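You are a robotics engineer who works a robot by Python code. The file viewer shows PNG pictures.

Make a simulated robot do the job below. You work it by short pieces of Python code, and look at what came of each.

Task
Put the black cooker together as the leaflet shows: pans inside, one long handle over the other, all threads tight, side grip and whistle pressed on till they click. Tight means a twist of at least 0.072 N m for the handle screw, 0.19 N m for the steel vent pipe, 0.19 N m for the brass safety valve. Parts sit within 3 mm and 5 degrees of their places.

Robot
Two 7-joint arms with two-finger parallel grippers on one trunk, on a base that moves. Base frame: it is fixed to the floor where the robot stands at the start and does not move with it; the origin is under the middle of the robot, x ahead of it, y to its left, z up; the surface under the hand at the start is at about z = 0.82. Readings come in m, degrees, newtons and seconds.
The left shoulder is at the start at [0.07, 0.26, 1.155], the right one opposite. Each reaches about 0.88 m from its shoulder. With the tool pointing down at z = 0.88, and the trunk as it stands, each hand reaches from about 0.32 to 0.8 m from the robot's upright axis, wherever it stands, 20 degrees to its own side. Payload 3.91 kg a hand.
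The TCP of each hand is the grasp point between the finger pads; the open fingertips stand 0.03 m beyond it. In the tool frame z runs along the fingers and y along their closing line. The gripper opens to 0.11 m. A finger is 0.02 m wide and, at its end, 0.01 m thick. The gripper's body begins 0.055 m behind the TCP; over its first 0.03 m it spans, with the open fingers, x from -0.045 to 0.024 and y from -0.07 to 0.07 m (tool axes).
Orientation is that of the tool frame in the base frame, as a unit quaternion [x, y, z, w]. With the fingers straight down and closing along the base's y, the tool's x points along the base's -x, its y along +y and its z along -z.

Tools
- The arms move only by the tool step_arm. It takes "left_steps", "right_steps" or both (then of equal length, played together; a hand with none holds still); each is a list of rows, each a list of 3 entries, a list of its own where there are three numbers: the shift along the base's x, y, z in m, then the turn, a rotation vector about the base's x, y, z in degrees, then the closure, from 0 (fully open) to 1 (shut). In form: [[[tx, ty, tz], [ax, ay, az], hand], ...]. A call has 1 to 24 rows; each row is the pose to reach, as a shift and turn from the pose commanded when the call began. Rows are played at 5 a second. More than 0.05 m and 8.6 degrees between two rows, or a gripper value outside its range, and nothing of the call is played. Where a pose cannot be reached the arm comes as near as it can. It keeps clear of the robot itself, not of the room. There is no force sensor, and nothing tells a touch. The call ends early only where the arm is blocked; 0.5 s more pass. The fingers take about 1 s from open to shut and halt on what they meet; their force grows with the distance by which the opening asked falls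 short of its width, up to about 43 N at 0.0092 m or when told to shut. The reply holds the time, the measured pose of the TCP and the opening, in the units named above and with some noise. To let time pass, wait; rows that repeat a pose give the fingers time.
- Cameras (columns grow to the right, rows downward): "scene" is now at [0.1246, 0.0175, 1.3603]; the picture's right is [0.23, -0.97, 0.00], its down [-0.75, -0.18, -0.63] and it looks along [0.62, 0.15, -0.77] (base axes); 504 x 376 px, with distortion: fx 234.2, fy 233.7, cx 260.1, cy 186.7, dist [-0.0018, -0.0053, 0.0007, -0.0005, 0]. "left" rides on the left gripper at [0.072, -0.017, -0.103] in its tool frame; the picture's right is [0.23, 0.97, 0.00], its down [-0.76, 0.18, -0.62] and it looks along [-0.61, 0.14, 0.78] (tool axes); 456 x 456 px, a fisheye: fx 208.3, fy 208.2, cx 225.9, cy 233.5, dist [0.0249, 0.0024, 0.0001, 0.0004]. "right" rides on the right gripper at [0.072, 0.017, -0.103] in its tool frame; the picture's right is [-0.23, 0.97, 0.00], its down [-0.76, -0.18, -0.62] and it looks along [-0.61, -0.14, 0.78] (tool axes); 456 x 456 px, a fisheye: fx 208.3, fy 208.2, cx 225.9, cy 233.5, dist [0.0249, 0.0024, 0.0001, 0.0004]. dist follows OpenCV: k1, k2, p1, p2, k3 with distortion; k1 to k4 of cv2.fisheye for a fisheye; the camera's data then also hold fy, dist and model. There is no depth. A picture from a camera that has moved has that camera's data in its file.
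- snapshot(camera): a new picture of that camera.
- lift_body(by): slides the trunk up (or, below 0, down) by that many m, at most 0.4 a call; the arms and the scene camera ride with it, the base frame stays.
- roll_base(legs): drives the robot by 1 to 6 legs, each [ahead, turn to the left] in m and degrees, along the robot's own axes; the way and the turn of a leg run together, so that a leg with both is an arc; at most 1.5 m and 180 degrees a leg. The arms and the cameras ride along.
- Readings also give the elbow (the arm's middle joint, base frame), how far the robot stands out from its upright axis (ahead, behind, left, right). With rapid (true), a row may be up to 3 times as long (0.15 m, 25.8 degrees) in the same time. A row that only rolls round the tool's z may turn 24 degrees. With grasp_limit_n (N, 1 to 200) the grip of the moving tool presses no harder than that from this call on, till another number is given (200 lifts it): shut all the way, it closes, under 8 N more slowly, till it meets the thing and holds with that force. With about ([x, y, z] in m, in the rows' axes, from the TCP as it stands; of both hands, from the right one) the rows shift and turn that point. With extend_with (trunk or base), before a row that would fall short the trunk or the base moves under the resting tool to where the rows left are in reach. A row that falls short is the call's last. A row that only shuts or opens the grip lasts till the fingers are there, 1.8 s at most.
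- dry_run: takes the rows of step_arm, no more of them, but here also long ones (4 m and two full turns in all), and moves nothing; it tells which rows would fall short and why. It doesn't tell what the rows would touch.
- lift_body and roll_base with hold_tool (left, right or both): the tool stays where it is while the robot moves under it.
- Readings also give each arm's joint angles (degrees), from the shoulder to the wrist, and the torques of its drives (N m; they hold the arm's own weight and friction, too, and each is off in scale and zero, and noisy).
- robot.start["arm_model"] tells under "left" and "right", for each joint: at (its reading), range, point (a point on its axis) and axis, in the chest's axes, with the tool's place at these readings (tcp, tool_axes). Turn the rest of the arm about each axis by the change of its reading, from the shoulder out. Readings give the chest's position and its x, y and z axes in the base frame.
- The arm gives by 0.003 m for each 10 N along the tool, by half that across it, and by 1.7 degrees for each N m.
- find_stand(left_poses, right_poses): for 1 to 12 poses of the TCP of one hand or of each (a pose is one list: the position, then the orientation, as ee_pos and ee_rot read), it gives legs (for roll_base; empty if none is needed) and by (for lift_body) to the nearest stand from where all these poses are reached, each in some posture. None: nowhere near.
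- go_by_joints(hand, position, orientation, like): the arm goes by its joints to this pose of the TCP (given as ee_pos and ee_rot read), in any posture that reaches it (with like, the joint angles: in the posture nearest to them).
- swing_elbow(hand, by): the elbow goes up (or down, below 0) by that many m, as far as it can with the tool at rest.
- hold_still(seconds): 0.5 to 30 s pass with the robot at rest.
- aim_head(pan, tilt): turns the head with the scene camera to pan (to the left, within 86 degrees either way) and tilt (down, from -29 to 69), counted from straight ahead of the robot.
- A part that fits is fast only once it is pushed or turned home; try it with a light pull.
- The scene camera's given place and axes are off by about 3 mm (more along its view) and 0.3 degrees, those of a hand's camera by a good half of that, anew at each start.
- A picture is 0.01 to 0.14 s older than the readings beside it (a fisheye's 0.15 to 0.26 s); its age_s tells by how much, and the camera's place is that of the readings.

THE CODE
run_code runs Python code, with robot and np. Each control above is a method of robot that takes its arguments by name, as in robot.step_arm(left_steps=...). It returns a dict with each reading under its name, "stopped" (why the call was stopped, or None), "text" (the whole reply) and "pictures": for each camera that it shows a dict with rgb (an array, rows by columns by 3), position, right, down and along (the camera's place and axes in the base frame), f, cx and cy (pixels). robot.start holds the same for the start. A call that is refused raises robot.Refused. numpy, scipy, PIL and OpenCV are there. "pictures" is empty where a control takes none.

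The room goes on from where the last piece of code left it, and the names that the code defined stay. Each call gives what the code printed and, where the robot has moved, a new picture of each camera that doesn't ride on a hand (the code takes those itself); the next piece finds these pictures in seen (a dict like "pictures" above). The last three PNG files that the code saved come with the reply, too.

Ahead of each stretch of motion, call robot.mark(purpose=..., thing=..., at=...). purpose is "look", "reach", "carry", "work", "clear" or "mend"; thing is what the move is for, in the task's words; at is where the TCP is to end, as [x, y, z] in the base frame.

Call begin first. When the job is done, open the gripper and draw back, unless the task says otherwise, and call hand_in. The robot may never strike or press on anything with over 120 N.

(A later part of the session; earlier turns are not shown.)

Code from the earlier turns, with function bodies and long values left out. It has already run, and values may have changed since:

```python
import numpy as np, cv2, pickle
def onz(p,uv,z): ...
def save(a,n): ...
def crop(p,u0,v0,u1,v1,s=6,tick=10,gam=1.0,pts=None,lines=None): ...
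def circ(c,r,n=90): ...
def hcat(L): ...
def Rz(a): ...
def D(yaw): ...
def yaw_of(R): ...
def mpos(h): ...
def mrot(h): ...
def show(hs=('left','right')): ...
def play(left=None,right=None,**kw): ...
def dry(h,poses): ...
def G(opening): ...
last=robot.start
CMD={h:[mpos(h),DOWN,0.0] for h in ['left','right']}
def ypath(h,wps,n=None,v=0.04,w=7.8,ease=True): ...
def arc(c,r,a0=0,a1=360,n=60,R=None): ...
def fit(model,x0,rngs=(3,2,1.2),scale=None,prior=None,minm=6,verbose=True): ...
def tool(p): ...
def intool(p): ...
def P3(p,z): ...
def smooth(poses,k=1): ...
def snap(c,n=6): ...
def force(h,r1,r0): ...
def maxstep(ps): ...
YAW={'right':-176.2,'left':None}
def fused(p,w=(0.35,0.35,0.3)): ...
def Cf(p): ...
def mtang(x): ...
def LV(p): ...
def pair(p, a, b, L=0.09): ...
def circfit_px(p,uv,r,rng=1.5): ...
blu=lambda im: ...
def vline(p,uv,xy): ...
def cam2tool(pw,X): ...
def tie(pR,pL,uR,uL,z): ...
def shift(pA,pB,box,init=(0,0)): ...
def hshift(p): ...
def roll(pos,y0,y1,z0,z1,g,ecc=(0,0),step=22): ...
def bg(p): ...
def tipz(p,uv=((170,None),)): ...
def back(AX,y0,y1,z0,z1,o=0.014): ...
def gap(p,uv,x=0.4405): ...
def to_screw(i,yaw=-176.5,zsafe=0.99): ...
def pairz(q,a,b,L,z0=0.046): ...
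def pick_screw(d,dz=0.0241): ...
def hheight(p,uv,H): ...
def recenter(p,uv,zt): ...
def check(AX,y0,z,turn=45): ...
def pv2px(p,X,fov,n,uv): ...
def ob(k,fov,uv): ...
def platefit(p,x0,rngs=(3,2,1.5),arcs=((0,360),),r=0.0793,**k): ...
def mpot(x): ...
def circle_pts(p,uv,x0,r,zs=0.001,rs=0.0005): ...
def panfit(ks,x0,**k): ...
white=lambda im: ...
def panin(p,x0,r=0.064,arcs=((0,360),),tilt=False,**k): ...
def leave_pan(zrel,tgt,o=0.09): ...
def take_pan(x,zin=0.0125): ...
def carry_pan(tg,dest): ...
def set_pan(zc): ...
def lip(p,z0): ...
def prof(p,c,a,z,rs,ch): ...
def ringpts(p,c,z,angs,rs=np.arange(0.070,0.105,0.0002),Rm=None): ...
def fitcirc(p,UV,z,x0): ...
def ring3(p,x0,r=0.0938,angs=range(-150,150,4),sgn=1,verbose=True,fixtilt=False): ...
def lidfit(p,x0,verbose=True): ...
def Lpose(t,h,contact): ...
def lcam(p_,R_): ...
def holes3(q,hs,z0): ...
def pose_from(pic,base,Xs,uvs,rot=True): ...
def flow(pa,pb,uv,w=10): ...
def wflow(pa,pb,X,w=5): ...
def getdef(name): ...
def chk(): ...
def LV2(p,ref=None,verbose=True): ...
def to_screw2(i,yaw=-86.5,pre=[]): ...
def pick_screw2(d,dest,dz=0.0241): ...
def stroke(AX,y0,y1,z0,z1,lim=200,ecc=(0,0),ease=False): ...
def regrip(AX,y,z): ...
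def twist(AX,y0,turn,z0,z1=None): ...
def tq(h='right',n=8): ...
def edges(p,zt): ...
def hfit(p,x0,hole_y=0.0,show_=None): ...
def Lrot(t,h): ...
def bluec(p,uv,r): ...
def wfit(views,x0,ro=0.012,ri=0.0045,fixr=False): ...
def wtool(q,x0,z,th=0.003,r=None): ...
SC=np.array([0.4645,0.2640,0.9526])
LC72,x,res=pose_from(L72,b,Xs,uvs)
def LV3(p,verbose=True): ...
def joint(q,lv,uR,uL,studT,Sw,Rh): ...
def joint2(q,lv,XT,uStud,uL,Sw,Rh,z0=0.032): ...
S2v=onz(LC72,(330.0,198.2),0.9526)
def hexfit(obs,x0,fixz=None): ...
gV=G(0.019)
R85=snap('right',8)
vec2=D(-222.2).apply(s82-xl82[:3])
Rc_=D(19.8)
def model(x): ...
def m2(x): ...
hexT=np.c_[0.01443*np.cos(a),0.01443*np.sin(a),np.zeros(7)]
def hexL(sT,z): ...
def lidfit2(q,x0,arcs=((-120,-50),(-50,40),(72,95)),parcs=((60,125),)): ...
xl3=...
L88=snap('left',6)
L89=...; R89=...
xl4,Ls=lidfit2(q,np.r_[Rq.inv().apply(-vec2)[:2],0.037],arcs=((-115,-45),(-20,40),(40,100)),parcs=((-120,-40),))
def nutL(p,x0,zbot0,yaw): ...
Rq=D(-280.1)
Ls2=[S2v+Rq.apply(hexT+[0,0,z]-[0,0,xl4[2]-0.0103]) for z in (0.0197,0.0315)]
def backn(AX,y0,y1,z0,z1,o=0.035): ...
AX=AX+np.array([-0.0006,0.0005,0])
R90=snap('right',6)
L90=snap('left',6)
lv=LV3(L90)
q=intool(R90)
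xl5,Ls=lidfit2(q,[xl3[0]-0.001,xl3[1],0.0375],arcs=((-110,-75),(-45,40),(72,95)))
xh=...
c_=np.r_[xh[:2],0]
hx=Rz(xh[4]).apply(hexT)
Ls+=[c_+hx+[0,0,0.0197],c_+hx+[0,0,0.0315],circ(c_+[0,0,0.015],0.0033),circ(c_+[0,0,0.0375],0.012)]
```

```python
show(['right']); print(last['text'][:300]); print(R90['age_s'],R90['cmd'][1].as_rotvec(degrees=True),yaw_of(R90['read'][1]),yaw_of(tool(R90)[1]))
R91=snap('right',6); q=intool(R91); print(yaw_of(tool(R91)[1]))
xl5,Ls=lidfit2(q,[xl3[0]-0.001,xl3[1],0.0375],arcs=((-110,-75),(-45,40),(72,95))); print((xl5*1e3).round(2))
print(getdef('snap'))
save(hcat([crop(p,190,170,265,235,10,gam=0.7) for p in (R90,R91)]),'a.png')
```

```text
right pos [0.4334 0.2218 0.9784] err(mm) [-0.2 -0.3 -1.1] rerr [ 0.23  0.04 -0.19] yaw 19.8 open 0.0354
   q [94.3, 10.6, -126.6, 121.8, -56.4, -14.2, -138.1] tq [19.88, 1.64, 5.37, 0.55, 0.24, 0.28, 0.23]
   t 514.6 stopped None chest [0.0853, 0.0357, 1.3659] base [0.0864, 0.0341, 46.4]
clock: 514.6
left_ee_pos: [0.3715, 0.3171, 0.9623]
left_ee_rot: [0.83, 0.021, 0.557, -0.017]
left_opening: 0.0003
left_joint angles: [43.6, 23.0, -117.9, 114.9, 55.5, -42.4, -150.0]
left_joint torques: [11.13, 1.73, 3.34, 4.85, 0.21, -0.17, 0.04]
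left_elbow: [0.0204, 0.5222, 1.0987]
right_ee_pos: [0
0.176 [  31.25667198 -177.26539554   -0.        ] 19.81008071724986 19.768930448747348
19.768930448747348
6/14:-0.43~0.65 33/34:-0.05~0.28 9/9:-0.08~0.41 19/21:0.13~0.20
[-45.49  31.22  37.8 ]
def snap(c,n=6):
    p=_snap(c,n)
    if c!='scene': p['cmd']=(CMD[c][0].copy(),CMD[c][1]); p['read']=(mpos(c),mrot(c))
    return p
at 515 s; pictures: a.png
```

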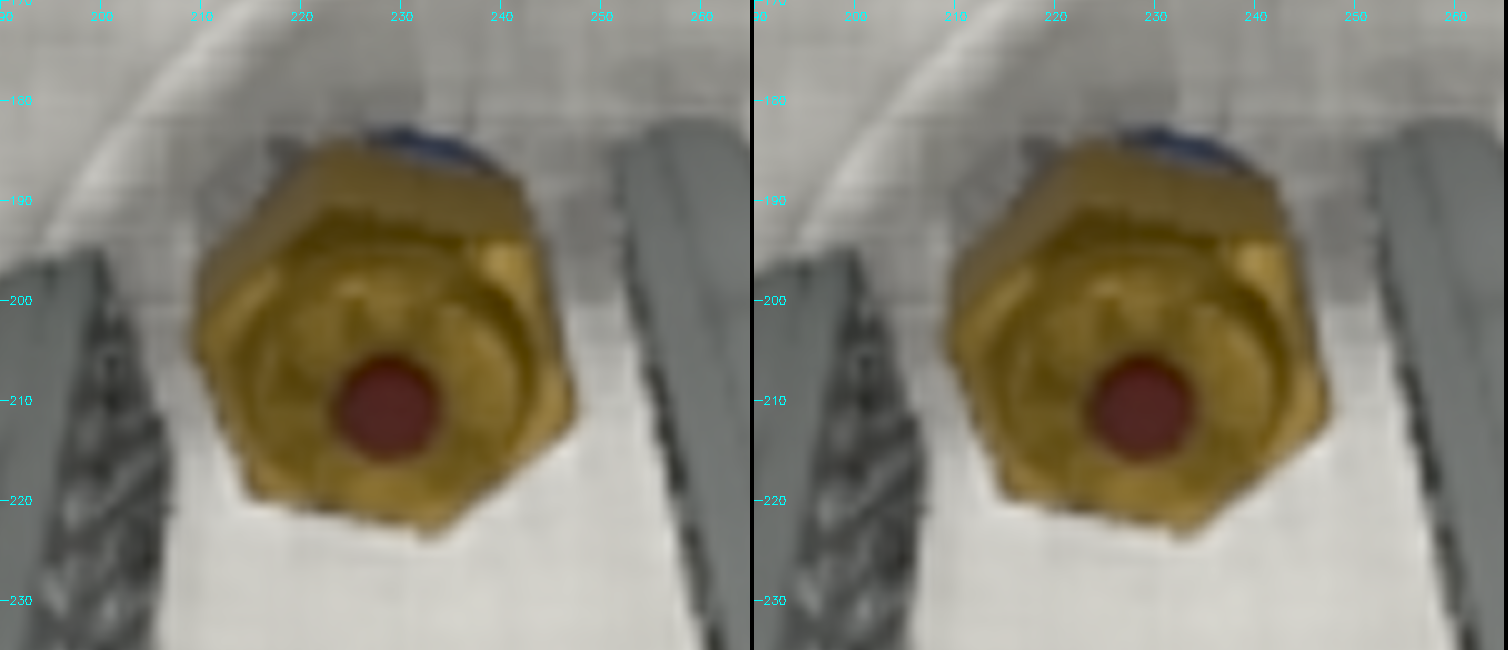

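```python
def eroll(AX,y0,y1,z0,z1,g,step=22.5):
    T=abs(y1-y0); s=np.sign(y1-y0); tail=[t for t in (T-8,T-1.5,T) if t>0]
    n=max(int(np.ceil(tail[0]/step)),1); angs=[tail[0]*(i+1)/n for i in range(n-1)]+tail
    return [(P3(AX,z0+(z1-z0)*a/T),D(y0+s*a),g) for a in angs]
def nstroke(AX,y0,y1,z0,z1,g):
    p=P3(AX,z0)
    play(right=[(p,D(y0),G(0.029)),(p,D(y0),g),(p,D(y0),g)]+eroll(AX,y0,y1,z0,z1,g)); YAW['right']=y1
    print('stroke',mpos('right'),'err',((mpos('right')-CMD['right'][0])*1e3).round(1),'yaw err %.2f'%((yaw_of(mrot('right'))-y1+180)%360-180),last['right_opening'],last['right_joint torques'],last['right_joint angles'][6])
def backn(AX,y0,y1,z0,z1,o=0.035):
    p=CMD['right'][0].copy(); R_=CMD['right'][1]
    play(right=[(p,R_,G(o)),(P3(AX,z0),R_,G(o))]+eroll(AX,y0,y1,z0,z1,G(o),step=23.5)); YAW['right']=y1
    print('back',mpos('right'),last['right_opening'],'tq7',last['right_joint torques'][6],last['clock'])
def reddot(p,uv,r=5):
    im=p['rgb'].astype(float); ch=(im[...,0]-1.6*im[...,1])/(im.sum(2)+1)*3
    u,v=uv
    for i in range(4):
        U,V=np.meshgrid(np.arange(int(u)-r-1,int(u)+r+3),np.arange(int(v)-r-1,int(v)+r+3)); w=np.clip(ch[V,U]-0.0,0,None)*(np.hypot(U-u,V-v)<=r+1)
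        u,v=(w*U).sum()/w.sum(),(w*V).sum()/w.sum()
    return np.array([u,v])
print(reddot(R85,(228,209)),reddot(R90,(228,210)),reddot(L90,(337.5,190.5),3))
AX=AX+D(20).apply([-0.0012,0.0001,0])
nstroke(AX,20,-280,0.9793,0.9783,gV)
backn(AX,-280,20,0.9783,0.9783)
R92=snap('right',6); L92=snap('left',6); lv=LV3(L92); q=intool(R92)
xl6,_=lidfit2(q,[xl3[0],xl3[1],0.0365],arcs=((-110,-75),(-45,40),(72,95))); print((xl6*1e3).round(2))
print(reddot(R92,(228,210)),reddot(L92,(337,191),3))
save(hcat([crop(q,190,170,265,235,12,gam=0.7,pts=[[0,0,0.015]]),crop(lv,305,175,360,230,14,gam=0.8)]),'a.png')
```

```text
[228.06546932 208.99755869] [228.88835774 210.22049261] [336.84864582 192.40219409]
stroke [0.4339 0.2216 0.9771] err [-0.8 -1.  -1.2] yaw err -0.14 0.0245 [19.62, 0.61, 6.34, 1.13, -0.07, 0.06, 0.27] 159.7
back [0.4344 0.2217 0.9773] 0.0355 tq7 0.21 522.6
shift [[-0.32, 0.32], [-0.81, 0.75], [-0.08, 0.24]]
6/14:-0.30~0.60 34/34:-0.01~0.32 8/9:-0.04~0.40 19/21:0.11~0.28
[-45.67  28.77  36.81]
[228.17757256 208.91306878] [336.22268651 192.77032258]
at 523 s; pictures: scene, a.png
```

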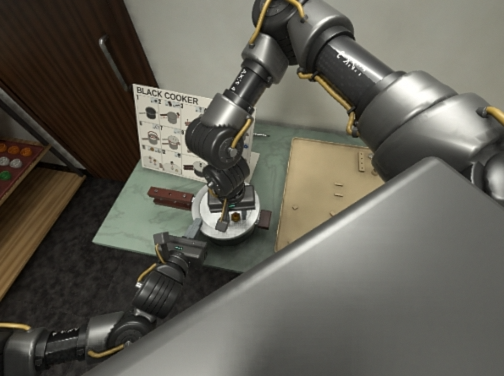

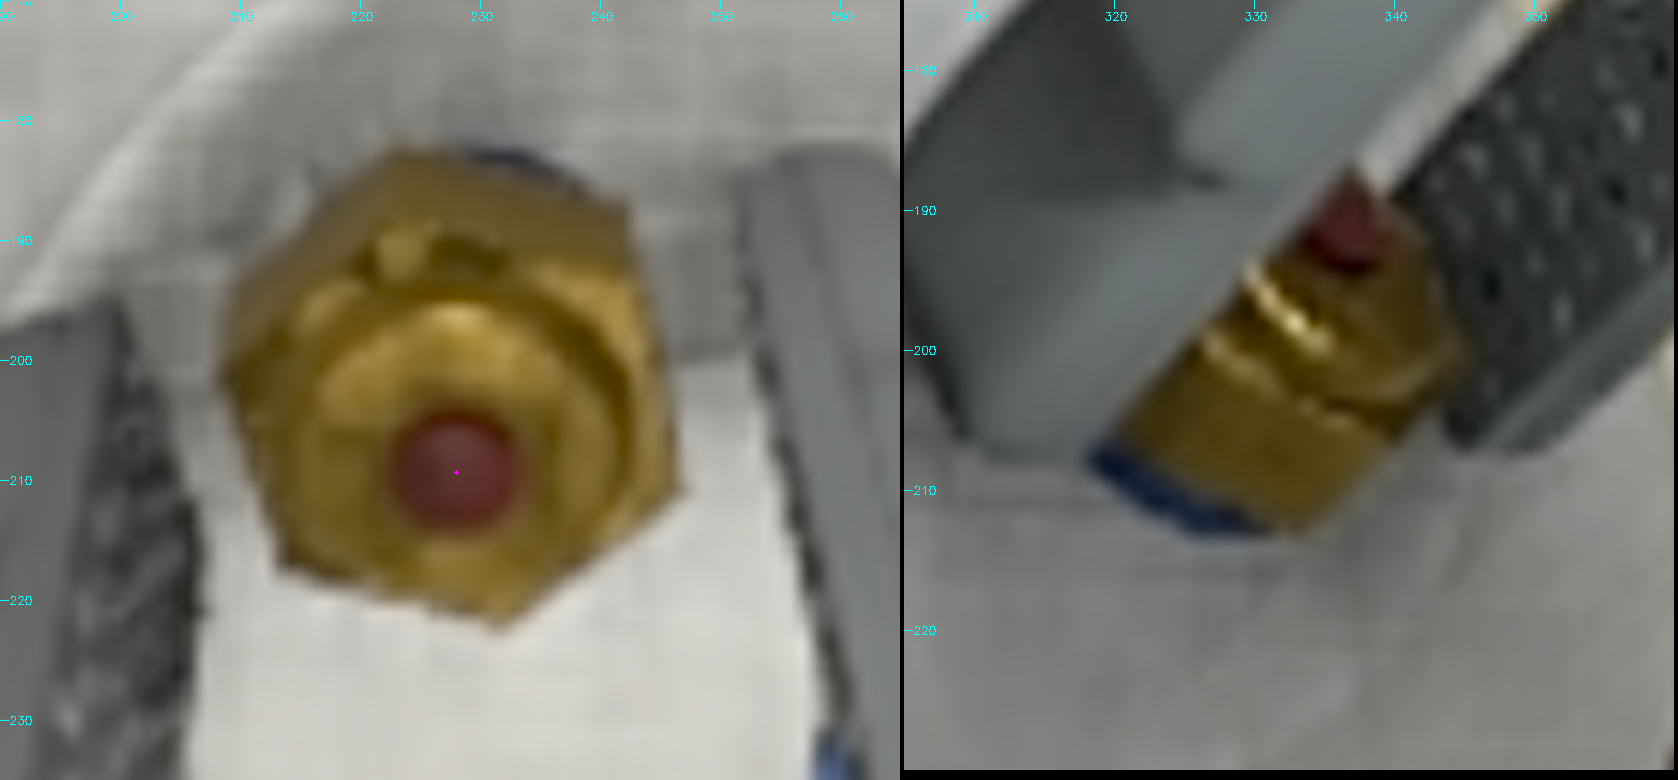

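```python
nstroke(AX,20,-280,0.9783,0.9774,gV)
backn(AX,-280,20,0.9774,0.9774)
R93=snap('right',6); L93=snap('left',6); lv=LV3(L93); q=intool(R93)
xl7,_=lidfit2(q,[xl6[0],xl6[1],0.036],arcs=((-110,-75),(-45,40),(72,95))); print((xl7*1e3).round(2))
print(reddot(R93,(228,210)),reddot(L93,(337,191),3))
save(hcat([crop(p,310,185,350,220,15,gam=0.7) for p in (L90,L92,L93)]),'a.png')
```

```text
stroke [0.4352 0.221  0.9776] err [ 0.5 -1.6  0.2] yaw err -0.46 0.0245 [20.51, 2.21, 6.34, 0.19, -0.48, -0.3, 0.22] 160.0
back [0.435  0.2225 0.9762] 0.0355 tq7 0.28 531.3
shift [[-0.49, 0.27], [-0.95, 0.76], [-0.31, 0.2]]
5/14:-0.12~0.10 34/34:-0.08~0.24 8/9:0.09~0.44 18/21:0.08~0.30
[-45.62  28.5   35.76]
[227.7192002  208.41355727] [335.27185415 193.1559991 ]
at 531 s; pictures: scene, a.png
```

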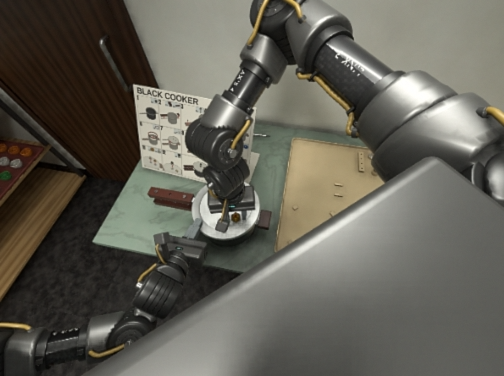

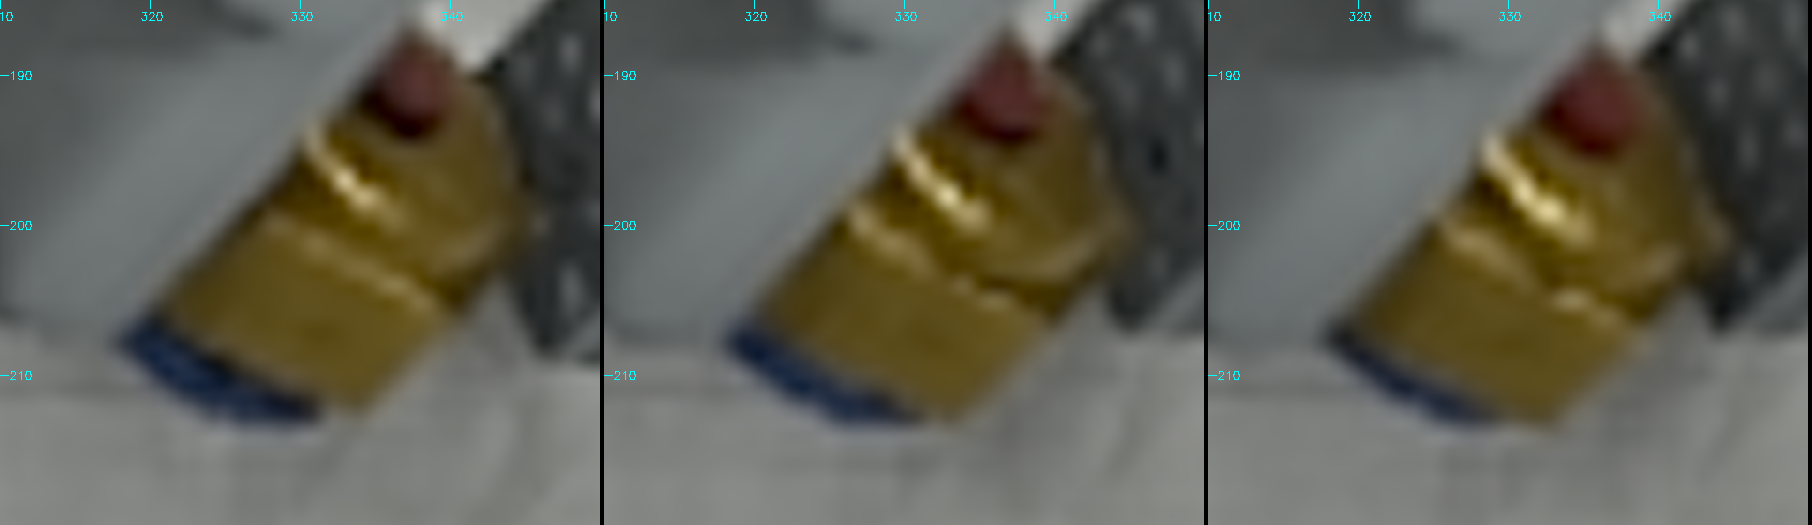

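```python
def ngrip(AX,y,z,g,lim=200):
    p=P3(AX,z); play(right=[(p,D(y),G(0.029)),(p,D(y),g),(p,D(y),g)],grasp_limit_n=lim)
def nturn(AX,turn,g,pitch=0.00105):
    y0=YAW['right']; z0=CMD['right'][0][2]
    play(right=eroll(AX,y0,y0-turn,z0,z0-pitch*turn/360,g)); YAW['right']=y0-turn
    print('yaw',YAW['right'],'err',((mpos('right')-CMD['right'][0])*1e3).round(1),'yaw err %.2f'%((yaw_of(mrot('right'))-YAW['right']+180)%360-180),last['right_opening'],last['right_joint torques'],last['stopped'])
    return last['right_joint torques'][6]
ngrip(AX,20,0.9774,gV)
for turn in (120,90,90):
    t7=nturn(AX,turn,gV)
    if t7>0.32: break
L94=snap('left',6); lv=LV3(L94); R94=snap('right',6)
save(hcat([crop(R94,190,170,265,235,10,gam=0.7),crop(lv,305,175,360,230,12,gam=0.7)]),'a.png')
```

```text
yaw -100 err [-2.  -1.2 -0.6] yaw err -0.30 0.0244 [20.59, 1.57, 6.82, -0.39, 0.19, -0.53, 0.26] None
yaw -190 err [-0.1 -0.8  0. ] yaw err 0.71 0.0266 [19.17, 0.77, 6.56, -0.57, 0.54, -0.29, 0.8] None
shift [[0.15, -0.36], [0.58, -0.7], [0.03, -0.35]]
at 536 s; pictures: scene, a.png
```

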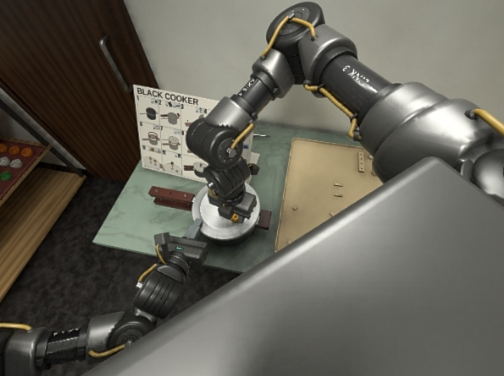

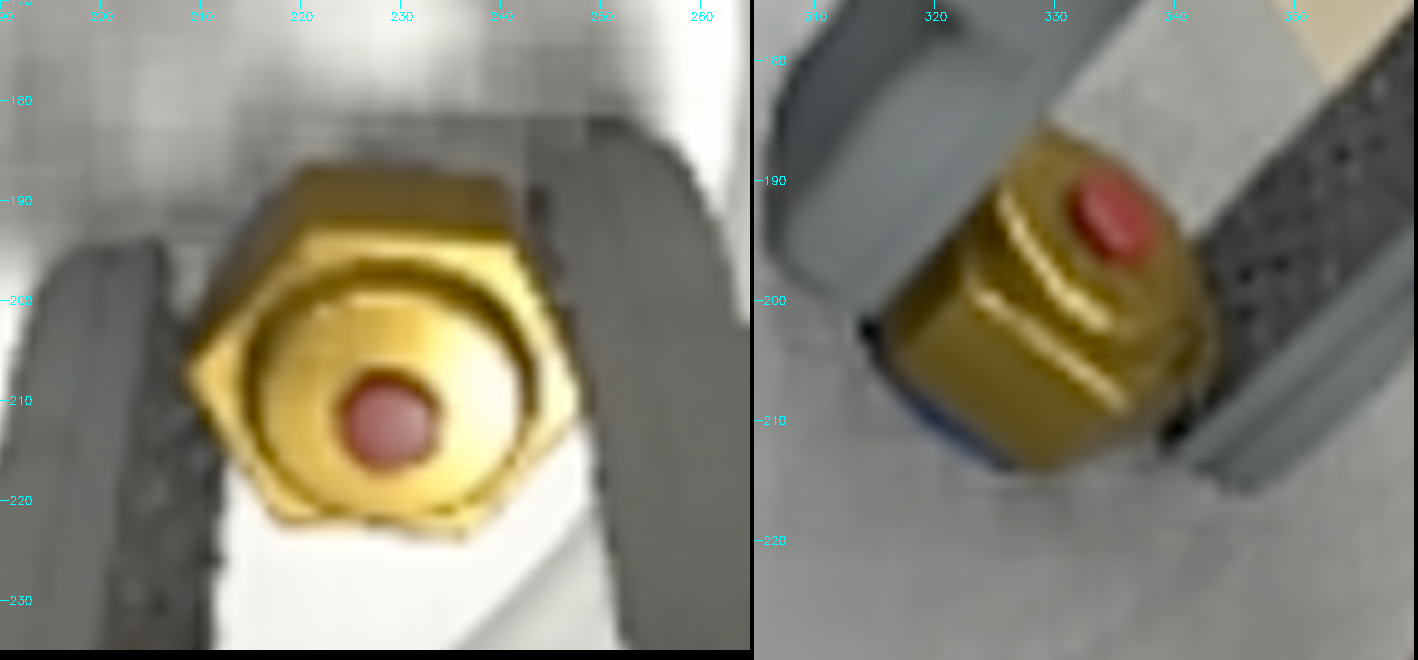

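```python
p0=CMD['right'][0].copy(); y0=YAW['right']
robot.mark(purpose='clear',thing='brass safety valve',at=P3(p0,1.0).tolist())
play(right=[(p0,D(y0),G(0.037)),(P3(p0,0.979),D(y0),G(0.038)),(P3(p0,0.992),D(y0),G(0.038))]); print(last['right_opening'])
VP=np.array([0.869,-0.1956,0.8373]); yv=-125.7
pr,yw=ypath('right',[(P3(p0+[0.006,-0.007,0],1.008),y0+2,G(0.038)),(np.array([0.57,0.10,1.0]),-170,G(0.038)),(np.array([0.74,-0.08,0.965]),-142,G(0.038)),(P3(VP+[-0.012,0.010,0],0.92),yv,G(0.038)),(P3(VP,0.897),yv,G(0.038))],v=0.042)
pr=smooth(pr)+[(P3(VP,0.896),D(yv),G(0.038))]; d_=dry('right',pr); print(len(pr),maxstep(pr),d_)
if d_=='every row is in reach':
    robot.mark(purpose='reach',thing='steel vent pipe',at=P3(VP,0.857).tolist())
    play(right=pr); YAW['right']=yw; show(['right'])
    R95=snap('right',8); L95=snap('left',8); lv=LV3(L95)
    save(crop(R95,180,145,280,230,11,gam=0.8),'a.png'); save(crop(L95,50,100,370,270,5,gam=0.8),'b.png')
```

```text
0.0376
18 (np.float64(0.041), 4.6) every row is in reach
right pos [ 0.8699 -0.1967  0.8954] err(mm) [ 0.9 -1.1 -0.6] rerr [ 0.36  0.05 -0.3 ] yaw -126.0 open 0.0376
   q [74.9, 68.6, -126.3, 55.0, -42.7, 21.4, -100.0] tq [13.48, 7.34, 3.41, -3.35, 0.28, 0.08, 0.29]
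   t 541.6 stopped None chest [0.0859, 0.0352, 1.3641] base [0.0864, 0.0341, 46.4]
shift [[0.18, -0.14], [0.56, -0.6], [-0.08, -0.17]]
at 542 s; pictures: scene, a.png, b.png
```

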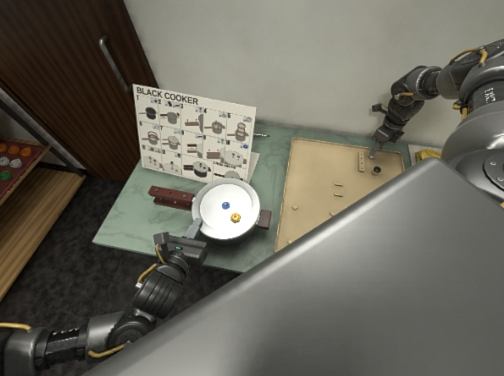

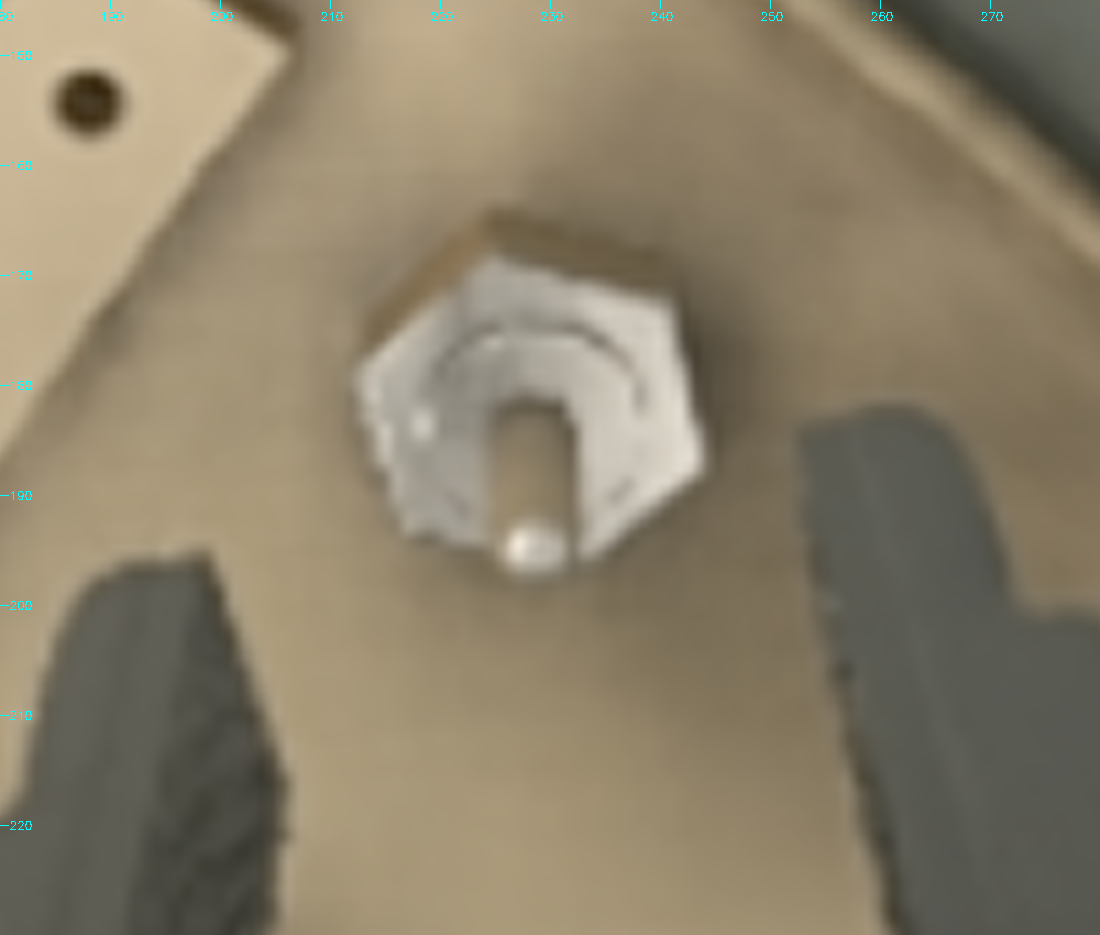

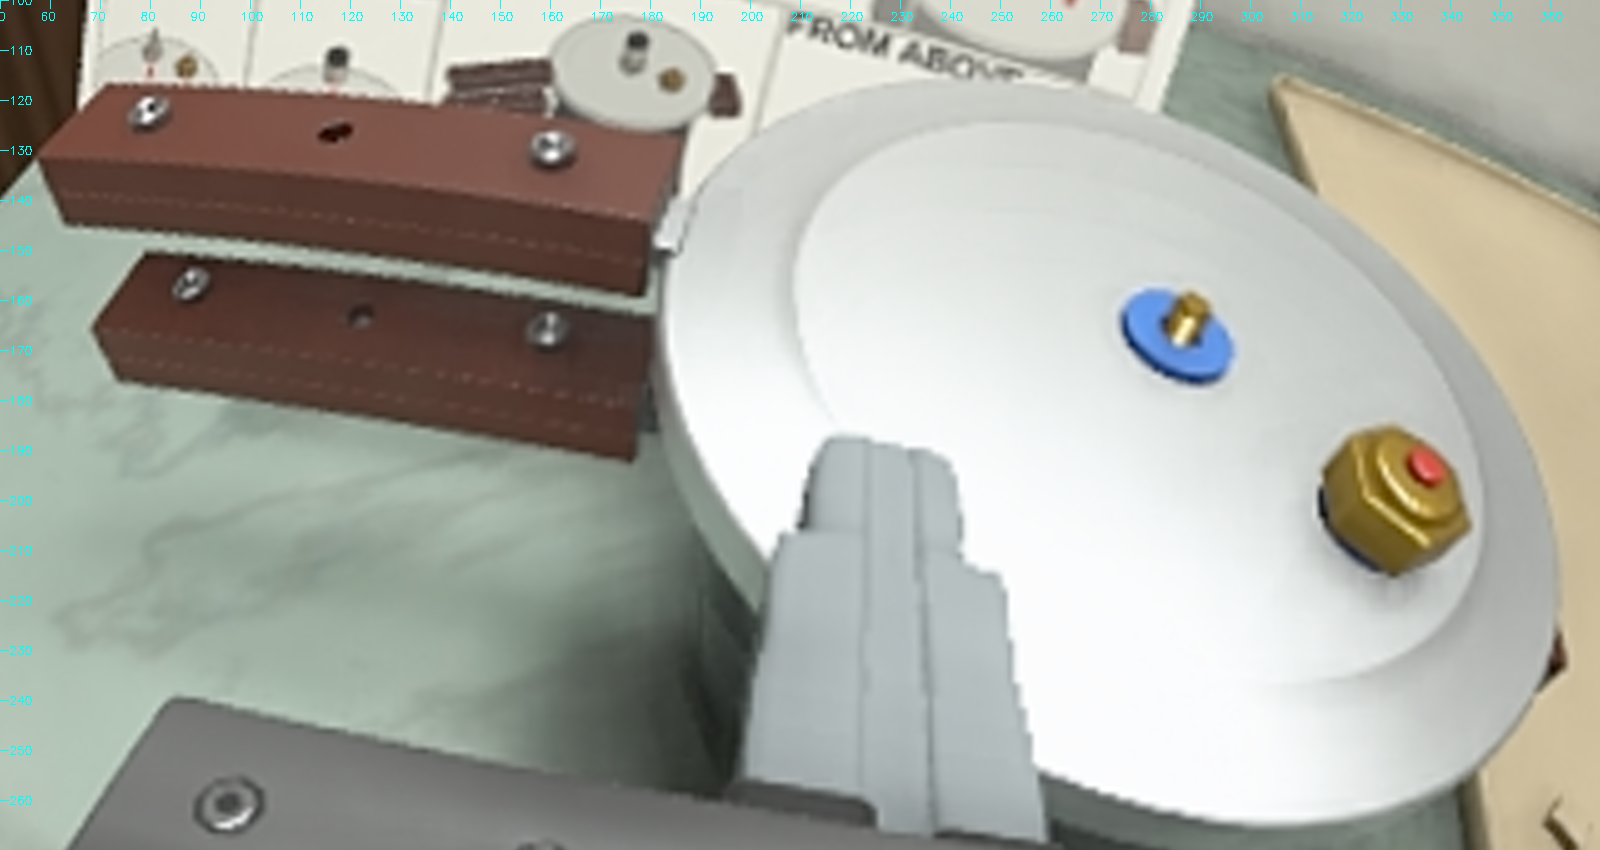

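```python
q=intool(R95)
x=hexfit([(q,[(224.6,168.0),(212.2,179.3),(216.8,193.5),(244.2,187.5),(241.0,172.3)])],[0.0,0.0,0.058,0.0144,0],fixz=0.0582)
print((onz(q,(228.5,194.8),0.0365)*1e3).round(2))
da=(x[4]+30)%60-30; print('turn',da)
yv2=YAW['right']-da; Rv=D(yv2)
gv=CMD['right'][0]+CMD['right'][1].apply([x[0],x[1],0]); gv[2]=0.8575
play(right=[(P3(gv,z),Rv,G(0.035)) for z in (0.890,0.879,0.868,0.861,0.858,0.8575)]); YAW['right']=yv2; show(['right'])
R96=snap('right',8); q=intool(R96)
save(crop(q,190,170,270,245,12,gam=0.8,pts=[[0,0,-0.002]],lines=[hexT+[0,0,0.02]]),'a.png')
```

```text
c [-0.0006  0.0009  0.5589] AF 24.94 corner angle 59.2 rms 0.14
[-0.33  0.61 36.5 ]
turn -0.8490448946402012
right pos [ 0.869  -0.1959  0.8575] err(mm) [-0.4  0.7  0. ] rerr [ 0.26  0.   -0.38] yaw -125.2 open 0.0344
   q [66.8, 64.3, -125.3, 48.5, -36.6, 24.8, -98.3] tq [13.5, 10.13, 2.79, -3.75, 0.27, 0.1, 0.27]
   t 542.9 stopped None chest [0.086, 0.0352, 1.364] base [0.0864, 0.0341, 46.4]
at 543 s; pictures: scene, a.png
```

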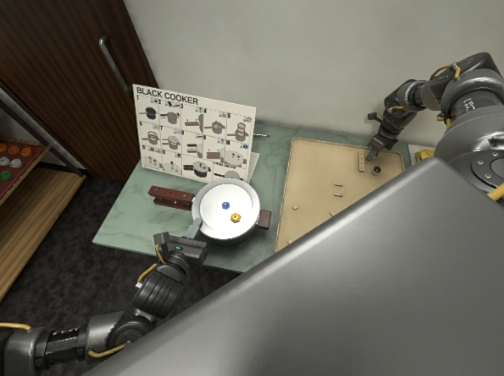

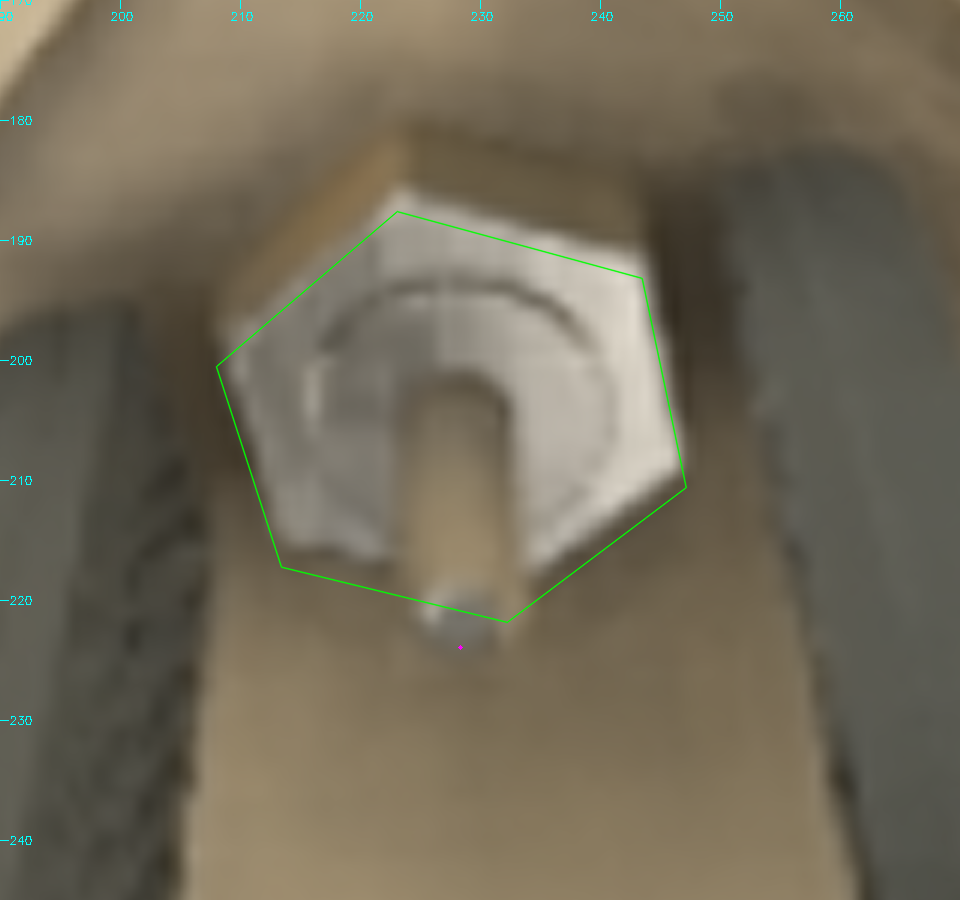

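```python
gv2=gv+Rv.apply([0.0011,0.0001,0.0003])
play(right=[(gv2,Rv,G(0.030)),(gv2,Rv,gV),(gv2,Rv,gV)]); show(['right'])
hvP=np.array([0.466,0.262,0.987])
if abs(last['right_opening']-0.0245)<0.001:
    robot.mark(purpose='carry',thing='steel vent pipe',at=P3(hvP,0.98).tolist())
    play(right=[(P3(gv2,z),Rv,gV) for z in (0.863,0.877,0.897)]+[(P3(gv2+[-0.008,0.006,0],0.917),D(yv2+3),gV)]); YAW['right']=yv2+3
    R97=snap('right',6)
    pr,yw=ypath('right',[(np.array([0.75,-0.08,0.968]),-88,gV),(np.array([0.59,0.12,1.0]),-30,gV),(P3(hvP+[0.02,-0.018,0],1.002),14,gV),(P3(hvP+[0.002,-0.002,0],0.994),20,gV),(P3(hvP,0.988),20,gV)],v=0.04,w=8.0)
    pr=smooth(pr)+[(hvP,D(20),gV)]; d_=dry('right',pr); print(len(pr),maxstep(pr),d_)
    if d_=='every row is in reach' and len(pr)<=24:
        play(right=pr); YAW['right']=yw; show(['right','left'])
        R98=snap('right',8); L98=snap('left',8); lv=LV3(L98)
        save(hcat([crop(R97,195,165,260,230,10,gam=0.7),crop(R98,195,165,260,230,10,gam=0.7)]),'a.png'); save(crop(lv,260,115,330,185,12,gam=0.8,pts=[SC]),'b.png')
```

```text
right pos [ 0.8702 -0.1948  0.8576] err(mm) [0.1 0.9 0.4] rerr [ 0.21 -0.15 -0.38] yaw -125.2 open 0.0245
   q [66.8, 64.1, -125.3, 48.4, -36.7, 24.6, -98.3] tq [13.9, 9.99, 2.65, -3.91, 0.11, 0.19, 0.2]
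   t 543.8 stopped None chest [0.086, 0.0352, 1.364] base [0.0864, 0.0341, 46.4]
21 (np.float64(0.038), 7.7) every row is in reach
right pos [0.4663 0.2615 0.9862] err(mm) [ 0.3 -0.5 -0.8] rerr [ 0.04 -0.23 -0.42] yaw 19.6 open 0.0245
   q [89.9, 15.0, -115.6, 111.9, -66.1, -9.4, -148.4] tq [20.93, 1.3, 6.33, 0.09, 0.28, 0.23, 0.2]
left pos [0.3727 0.3166 0.9609] err(mm) [-0.  -1.2  3.1] rerr [ 0.22 -0.72  0.02] yaw -177.4 open 0.0003
   q [43.7, 23.0, -118.0, 115.0, 55.6, -42.5, -150.0] tq [11.69, 1.79, 3.06, 4.33, 0.1, -0.18, 0.06]
   t 550.0 stopped None chest [0.0839, 0.0368, 1.3643] base [0.0864, 0.0341, 46.4]
shift [[0.23, -0.39], [0.58, -0.75], [0.27, -0.29]]
at 550 s; pictures: scene, a.png, b.png
```

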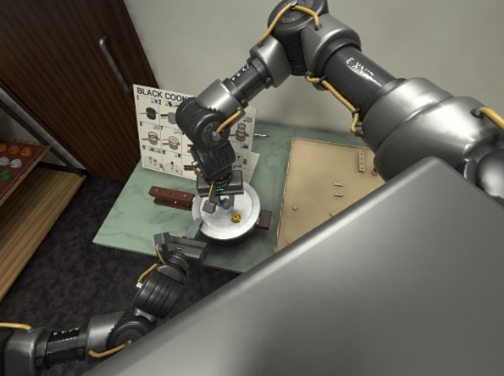

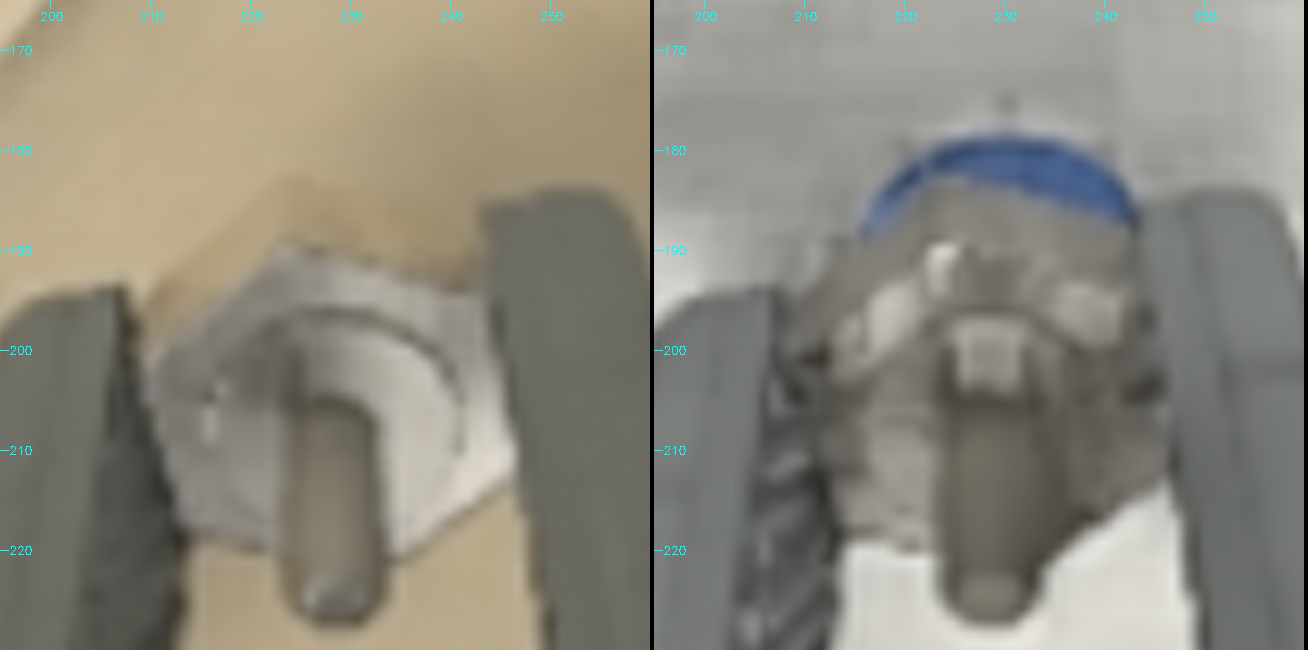

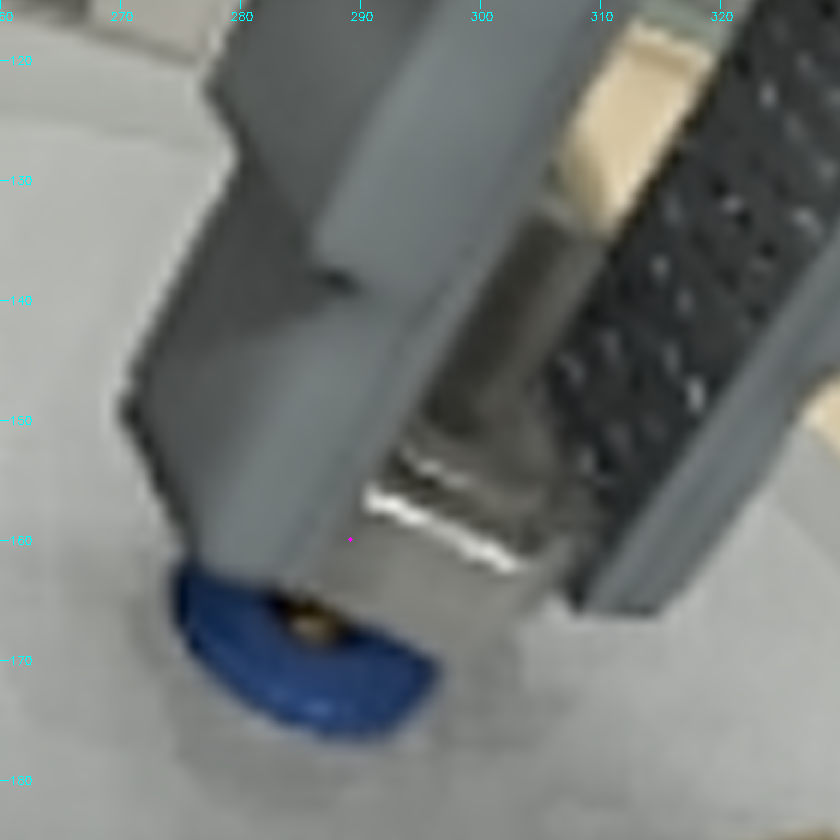

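```python
q=intool(R98); Rc_=D(19.6)
xl,Ls=lidfit2(q,[0,0.002,0.045],arcs=((-110,-30),(-30,35),(72,110)),parcs=((-110,-50),(70,110))); print('lid',(xl*1e3).round(2))
xw=fit(lambda x:[(q,)+arc(np.r_[x[:2],xl[2]],0.012,-50,50,24)],np.array([0,0.002]),rngs=(3,2,1.2),minm=3); print('washer',(xw*1e3).round(2))
q97=intool(R97)
xh=hexfit([(q97,[(223.0,189.0),(208.8,201.8),(212.5,217.5),(246.8,211.8)])],[0.0,0.0,0.02,0.0144,0],fixz=0.0197)
for z in (0.019,0.020,0.021): print(z,(onz(q97,(228.4,224.6),z-0.0217)*1e3).round(2),(onz(q97,(223.0,189.0),z)*1e3-[14.43,0,0]).round(2),(onz(q97,(223.6,182.2),z+0.0113)*1e3-[14.43,0,0]).round(2))
SCv=onz(LC72,(288.6,161.0),0.9526)
def hexC(nT,sT,z): return SCv+Rc_.apply(hexT+[nT[0],nT[1],z]-(sT-[0,0,0.0103]))
nT=np.array([-0.0005,0.0001])
save(hcat([crop(q,90,40,370,280,3,lines=Ls),crop(lv,265,122,320,180,12,gam=0.8,lines=[hexC(nT,xl,0.0197),hexC(nT,xl,0.031)],pts=[SCv+Rc_.apply(np.r_[nT,-0.002]-(xl-[0,0,0.0103]))])]),'a.png')
```

```text
32/32:-0.11~0.30 26/26:-0.05~0.22 14/15:0.02~0.45 20/20:0.09~0.09 13/13:0.18~0.12
lid [-2.57  1.46 45.74]
24/24:-0.05~0.13
washer [-2.68  1.36]
c [-0.0007 -0.0003  0.2595] AF 24.55 corner angle 1.1 rms 0.41
0.019 [-0.04  0.02 -2.7 ] [-0.53 -0.17 19.  ] [-0.77  0.13 30.3 ]
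0.02 [-0.75 -0.13 -1.7 ] [-1.01 -0.29 20.  ] [-1.21e+00  2.00e-02  3.13e+01]
0.021 [-1.47 -0.28 -0.7 ] [-1.49 -0.42 21.  ] [-1.65 -0.09 32.3 ]
at 550 s; pictures: a.png
```

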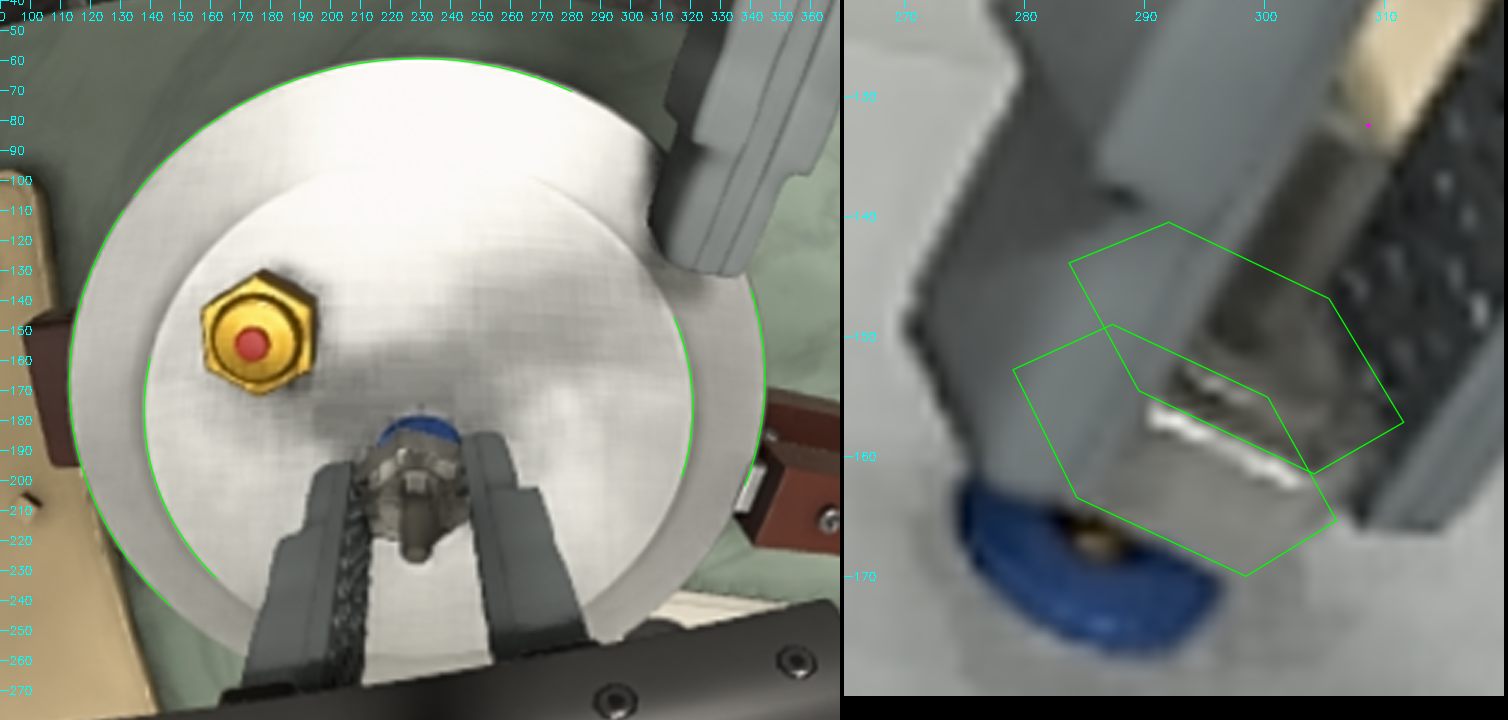

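```python
nT=np.array([-0.0010,-0.0001]); Rv=CMD['right'][1]; p0=CMD['right'][0].copy(); p1=p0+Rv.apply([xl[0]-nT[0],xl[1]-nT[1],0])
play(right=[(P3(p0+0.75*(p1-p0),0.9858),Rv,gV),(P3(p1,0.9848),Rv,gV),(P3(p1,0.9845),Rv,gV)]); r0=last
LA=dict(arcs=((-110,-30),(-30,35),(72,110)),parcs=((-110,-50),(70,110)))
R99=snap('right',6); xl2,_=lidfit2(intool(R99),[-0.001,0,0.0432],**LA); off=xl2[:2]-nT; print((xl2*1e3).round(2),'off',(off*1e3).round(2))
if np.linalg.norm(off)<0.001:
    p1=p1+Rv.apply([0.7*off[0],0.7*off[1],0])
    for zz in ((0.9832,0.9818,0.9808),(0.9796,)):
        play(right=[(P3(p1,z),Rv,gV) for z in zz]); F=force('right',last,r0)
        R100=snap('right',5); q=intool(R100); xl3,_=lidfit2(q,[xl2[0],xl2[1],xl2[2]-(0.9845-zz[-1])],**LA); print(zz[-1],mpos('right'),F,(xl3*1e3).round(2))
        if F[2]<-2.5 or last['stopped']: break
    L100=snap('left',6); lv=LV3(L100)
    save(hcat([crop(q,195,165,260,230,10,gam=0.7),crop(lv,265,122,320,180,12,gam=0.8)]),'a.png')
```

```text
32/32:-0.05~0.20 26/26:-0.05~0.22 14/15:0.03~0.49 20/20:0.01~0.10 13/13:0.18~0.14
[-0.23  0.6  43.62] off [0.77 0.7 ]
at 551 s; pictures: scene
```

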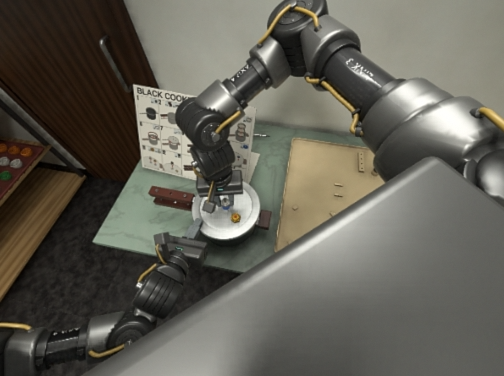

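```python
for n in ['nstroke','backn','ngrip','nturn','eroll','roll','LV3','force','play','show','lidfit2','hexfit','hexT','G','D']:
    try:
        print(getdef(n))
    except Exception as e:
        print(n,'ERR',e)
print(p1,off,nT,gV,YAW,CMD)
```

```text
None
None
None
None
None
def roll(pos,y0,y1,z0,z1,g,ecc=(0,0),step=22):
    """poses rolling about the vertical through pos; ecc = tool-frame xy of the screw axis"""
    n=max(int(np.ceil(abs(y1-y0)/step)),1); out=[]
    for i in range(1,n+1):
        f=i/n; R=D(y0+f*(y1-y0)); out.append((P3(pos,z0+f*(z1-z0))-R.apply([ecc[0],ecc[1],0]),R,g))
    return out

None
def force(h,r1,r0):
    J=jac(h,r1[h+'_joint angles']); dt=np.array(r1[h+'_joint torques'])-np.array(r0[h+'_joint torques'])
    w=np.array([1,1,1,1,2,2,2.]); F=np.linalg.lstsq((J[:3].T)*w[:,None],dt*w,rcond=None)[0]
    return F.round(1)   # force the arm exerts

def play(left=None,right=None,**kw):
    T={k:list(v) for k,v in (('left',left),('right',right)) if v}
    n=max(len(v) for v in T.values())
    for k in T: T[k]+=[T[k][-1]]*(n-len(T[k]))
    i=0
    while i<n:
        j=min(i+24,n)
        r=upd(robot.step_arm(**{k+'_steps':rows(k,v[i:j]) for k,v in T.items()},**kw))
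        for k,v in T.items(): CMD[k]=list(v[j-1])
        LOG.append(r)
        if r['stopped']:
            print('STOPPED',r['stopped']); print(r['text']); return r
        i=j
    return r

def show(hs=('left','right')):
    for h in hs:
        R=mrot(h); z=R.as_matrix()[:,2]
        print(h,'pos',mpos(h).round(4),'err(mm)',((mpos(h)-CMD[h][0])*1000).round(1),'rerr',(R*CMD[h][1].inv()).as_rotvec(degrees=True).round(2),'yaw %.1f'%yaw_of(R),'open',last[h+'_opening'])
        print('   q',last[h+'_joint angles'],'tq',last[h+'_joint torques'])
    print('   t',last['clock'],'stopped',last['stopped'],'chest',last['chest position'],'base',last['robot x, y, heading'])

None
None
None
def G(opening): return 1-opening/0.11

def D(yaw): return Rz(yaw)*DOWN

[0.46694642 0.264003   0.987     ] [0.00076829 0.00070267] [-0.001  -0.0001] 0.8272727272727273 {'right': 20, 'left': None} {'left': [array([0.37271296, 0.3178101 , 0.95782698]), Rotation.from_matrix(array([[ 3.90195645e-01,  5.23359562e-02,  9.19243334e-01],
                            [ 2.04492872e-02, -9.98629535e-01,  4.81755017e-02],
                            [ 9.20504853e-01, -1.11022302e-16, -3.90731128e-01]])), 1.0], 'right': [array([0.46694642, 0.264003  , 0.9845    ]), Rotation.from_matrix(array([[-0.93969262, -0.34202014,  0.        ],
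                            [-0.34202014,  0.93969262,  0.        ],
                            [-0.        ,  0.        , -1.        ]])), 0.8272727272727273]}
at 551 s; pictures: none, as the robot has not moved
```

```python
import dis, inspect
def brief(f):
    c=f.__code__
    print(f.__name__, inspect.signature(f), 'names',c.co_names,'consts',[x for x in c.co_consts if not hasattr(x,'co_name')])
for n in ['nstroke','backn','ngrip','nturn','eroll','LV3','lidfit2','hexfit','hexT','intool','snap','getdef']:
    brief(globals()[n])
print(LA)
def ops(f):
    out=[]
    for i in dis.get_instructions(f):
        if i.opname in('RESUME','PUSH_NULL','CACHE','PRECALL','POP_TOP'): continue
        out.append(i.opname.replace('LOAD_','').replace('STORE_FAST','=').replace('BINARY_','')[:6]+':'+str(i.argrepr))
    print(f.__name__,' '.join(out)); print()
for n in ['nstroke','backn','ngrip','nturn','eroll']: ops(globals()[n])
```

```text
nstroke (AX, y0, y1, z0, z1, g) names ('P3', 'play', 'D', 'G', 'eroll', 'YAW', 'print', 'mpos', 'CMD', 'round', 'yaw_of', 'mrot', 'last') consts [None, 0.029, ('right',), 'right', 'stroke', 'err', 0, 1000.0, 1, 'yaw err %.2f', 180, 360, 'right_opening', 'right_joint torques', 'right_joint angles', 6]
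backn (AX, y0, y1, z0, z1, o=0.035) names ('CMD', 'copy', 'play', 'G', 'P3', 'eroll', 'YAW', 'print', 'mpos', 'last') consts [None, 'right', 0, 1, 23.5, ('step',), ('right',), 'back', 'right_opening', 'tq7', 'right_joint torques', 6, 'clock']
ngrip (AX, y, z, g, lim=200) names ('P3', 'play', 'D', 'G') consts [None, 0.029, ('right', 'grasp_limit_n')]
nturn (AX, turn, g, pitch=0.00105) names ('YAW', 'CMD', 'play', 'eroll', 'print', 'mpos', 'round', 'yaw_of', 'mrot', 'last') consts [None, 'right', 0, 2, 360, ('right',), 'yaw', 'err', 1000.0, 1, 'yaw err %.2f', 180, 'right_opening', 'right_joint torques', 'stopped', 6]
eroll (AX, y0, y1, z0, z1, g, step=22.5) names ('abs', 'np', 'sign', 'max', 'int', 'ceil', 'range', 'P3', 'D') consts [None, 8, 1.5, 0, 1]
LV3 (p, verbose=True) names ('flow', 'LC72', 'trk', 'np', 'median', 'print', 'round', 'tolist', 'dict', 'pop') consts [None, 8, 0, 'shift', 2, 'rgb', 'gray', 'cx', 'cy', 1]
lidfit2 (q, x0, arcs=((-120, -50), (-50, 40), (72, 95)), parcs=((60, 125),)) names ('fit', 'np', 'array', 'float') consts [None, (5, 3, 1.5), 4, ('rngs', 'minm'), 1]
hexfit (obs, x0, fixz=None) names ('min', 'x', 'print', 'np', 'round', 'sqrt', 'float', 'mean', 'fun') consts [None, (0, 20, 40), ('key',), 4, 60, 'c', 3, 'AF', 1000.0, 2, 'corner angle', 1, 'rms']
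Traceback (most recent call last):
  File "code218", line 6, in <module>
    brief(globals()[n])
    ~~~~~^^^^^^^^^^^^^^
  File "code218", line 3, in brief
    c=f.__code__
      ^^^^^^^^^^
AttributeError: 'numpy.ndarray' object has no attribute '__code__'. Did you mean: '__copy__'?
at 551 s; pictures: none, as the robot has not moved
```

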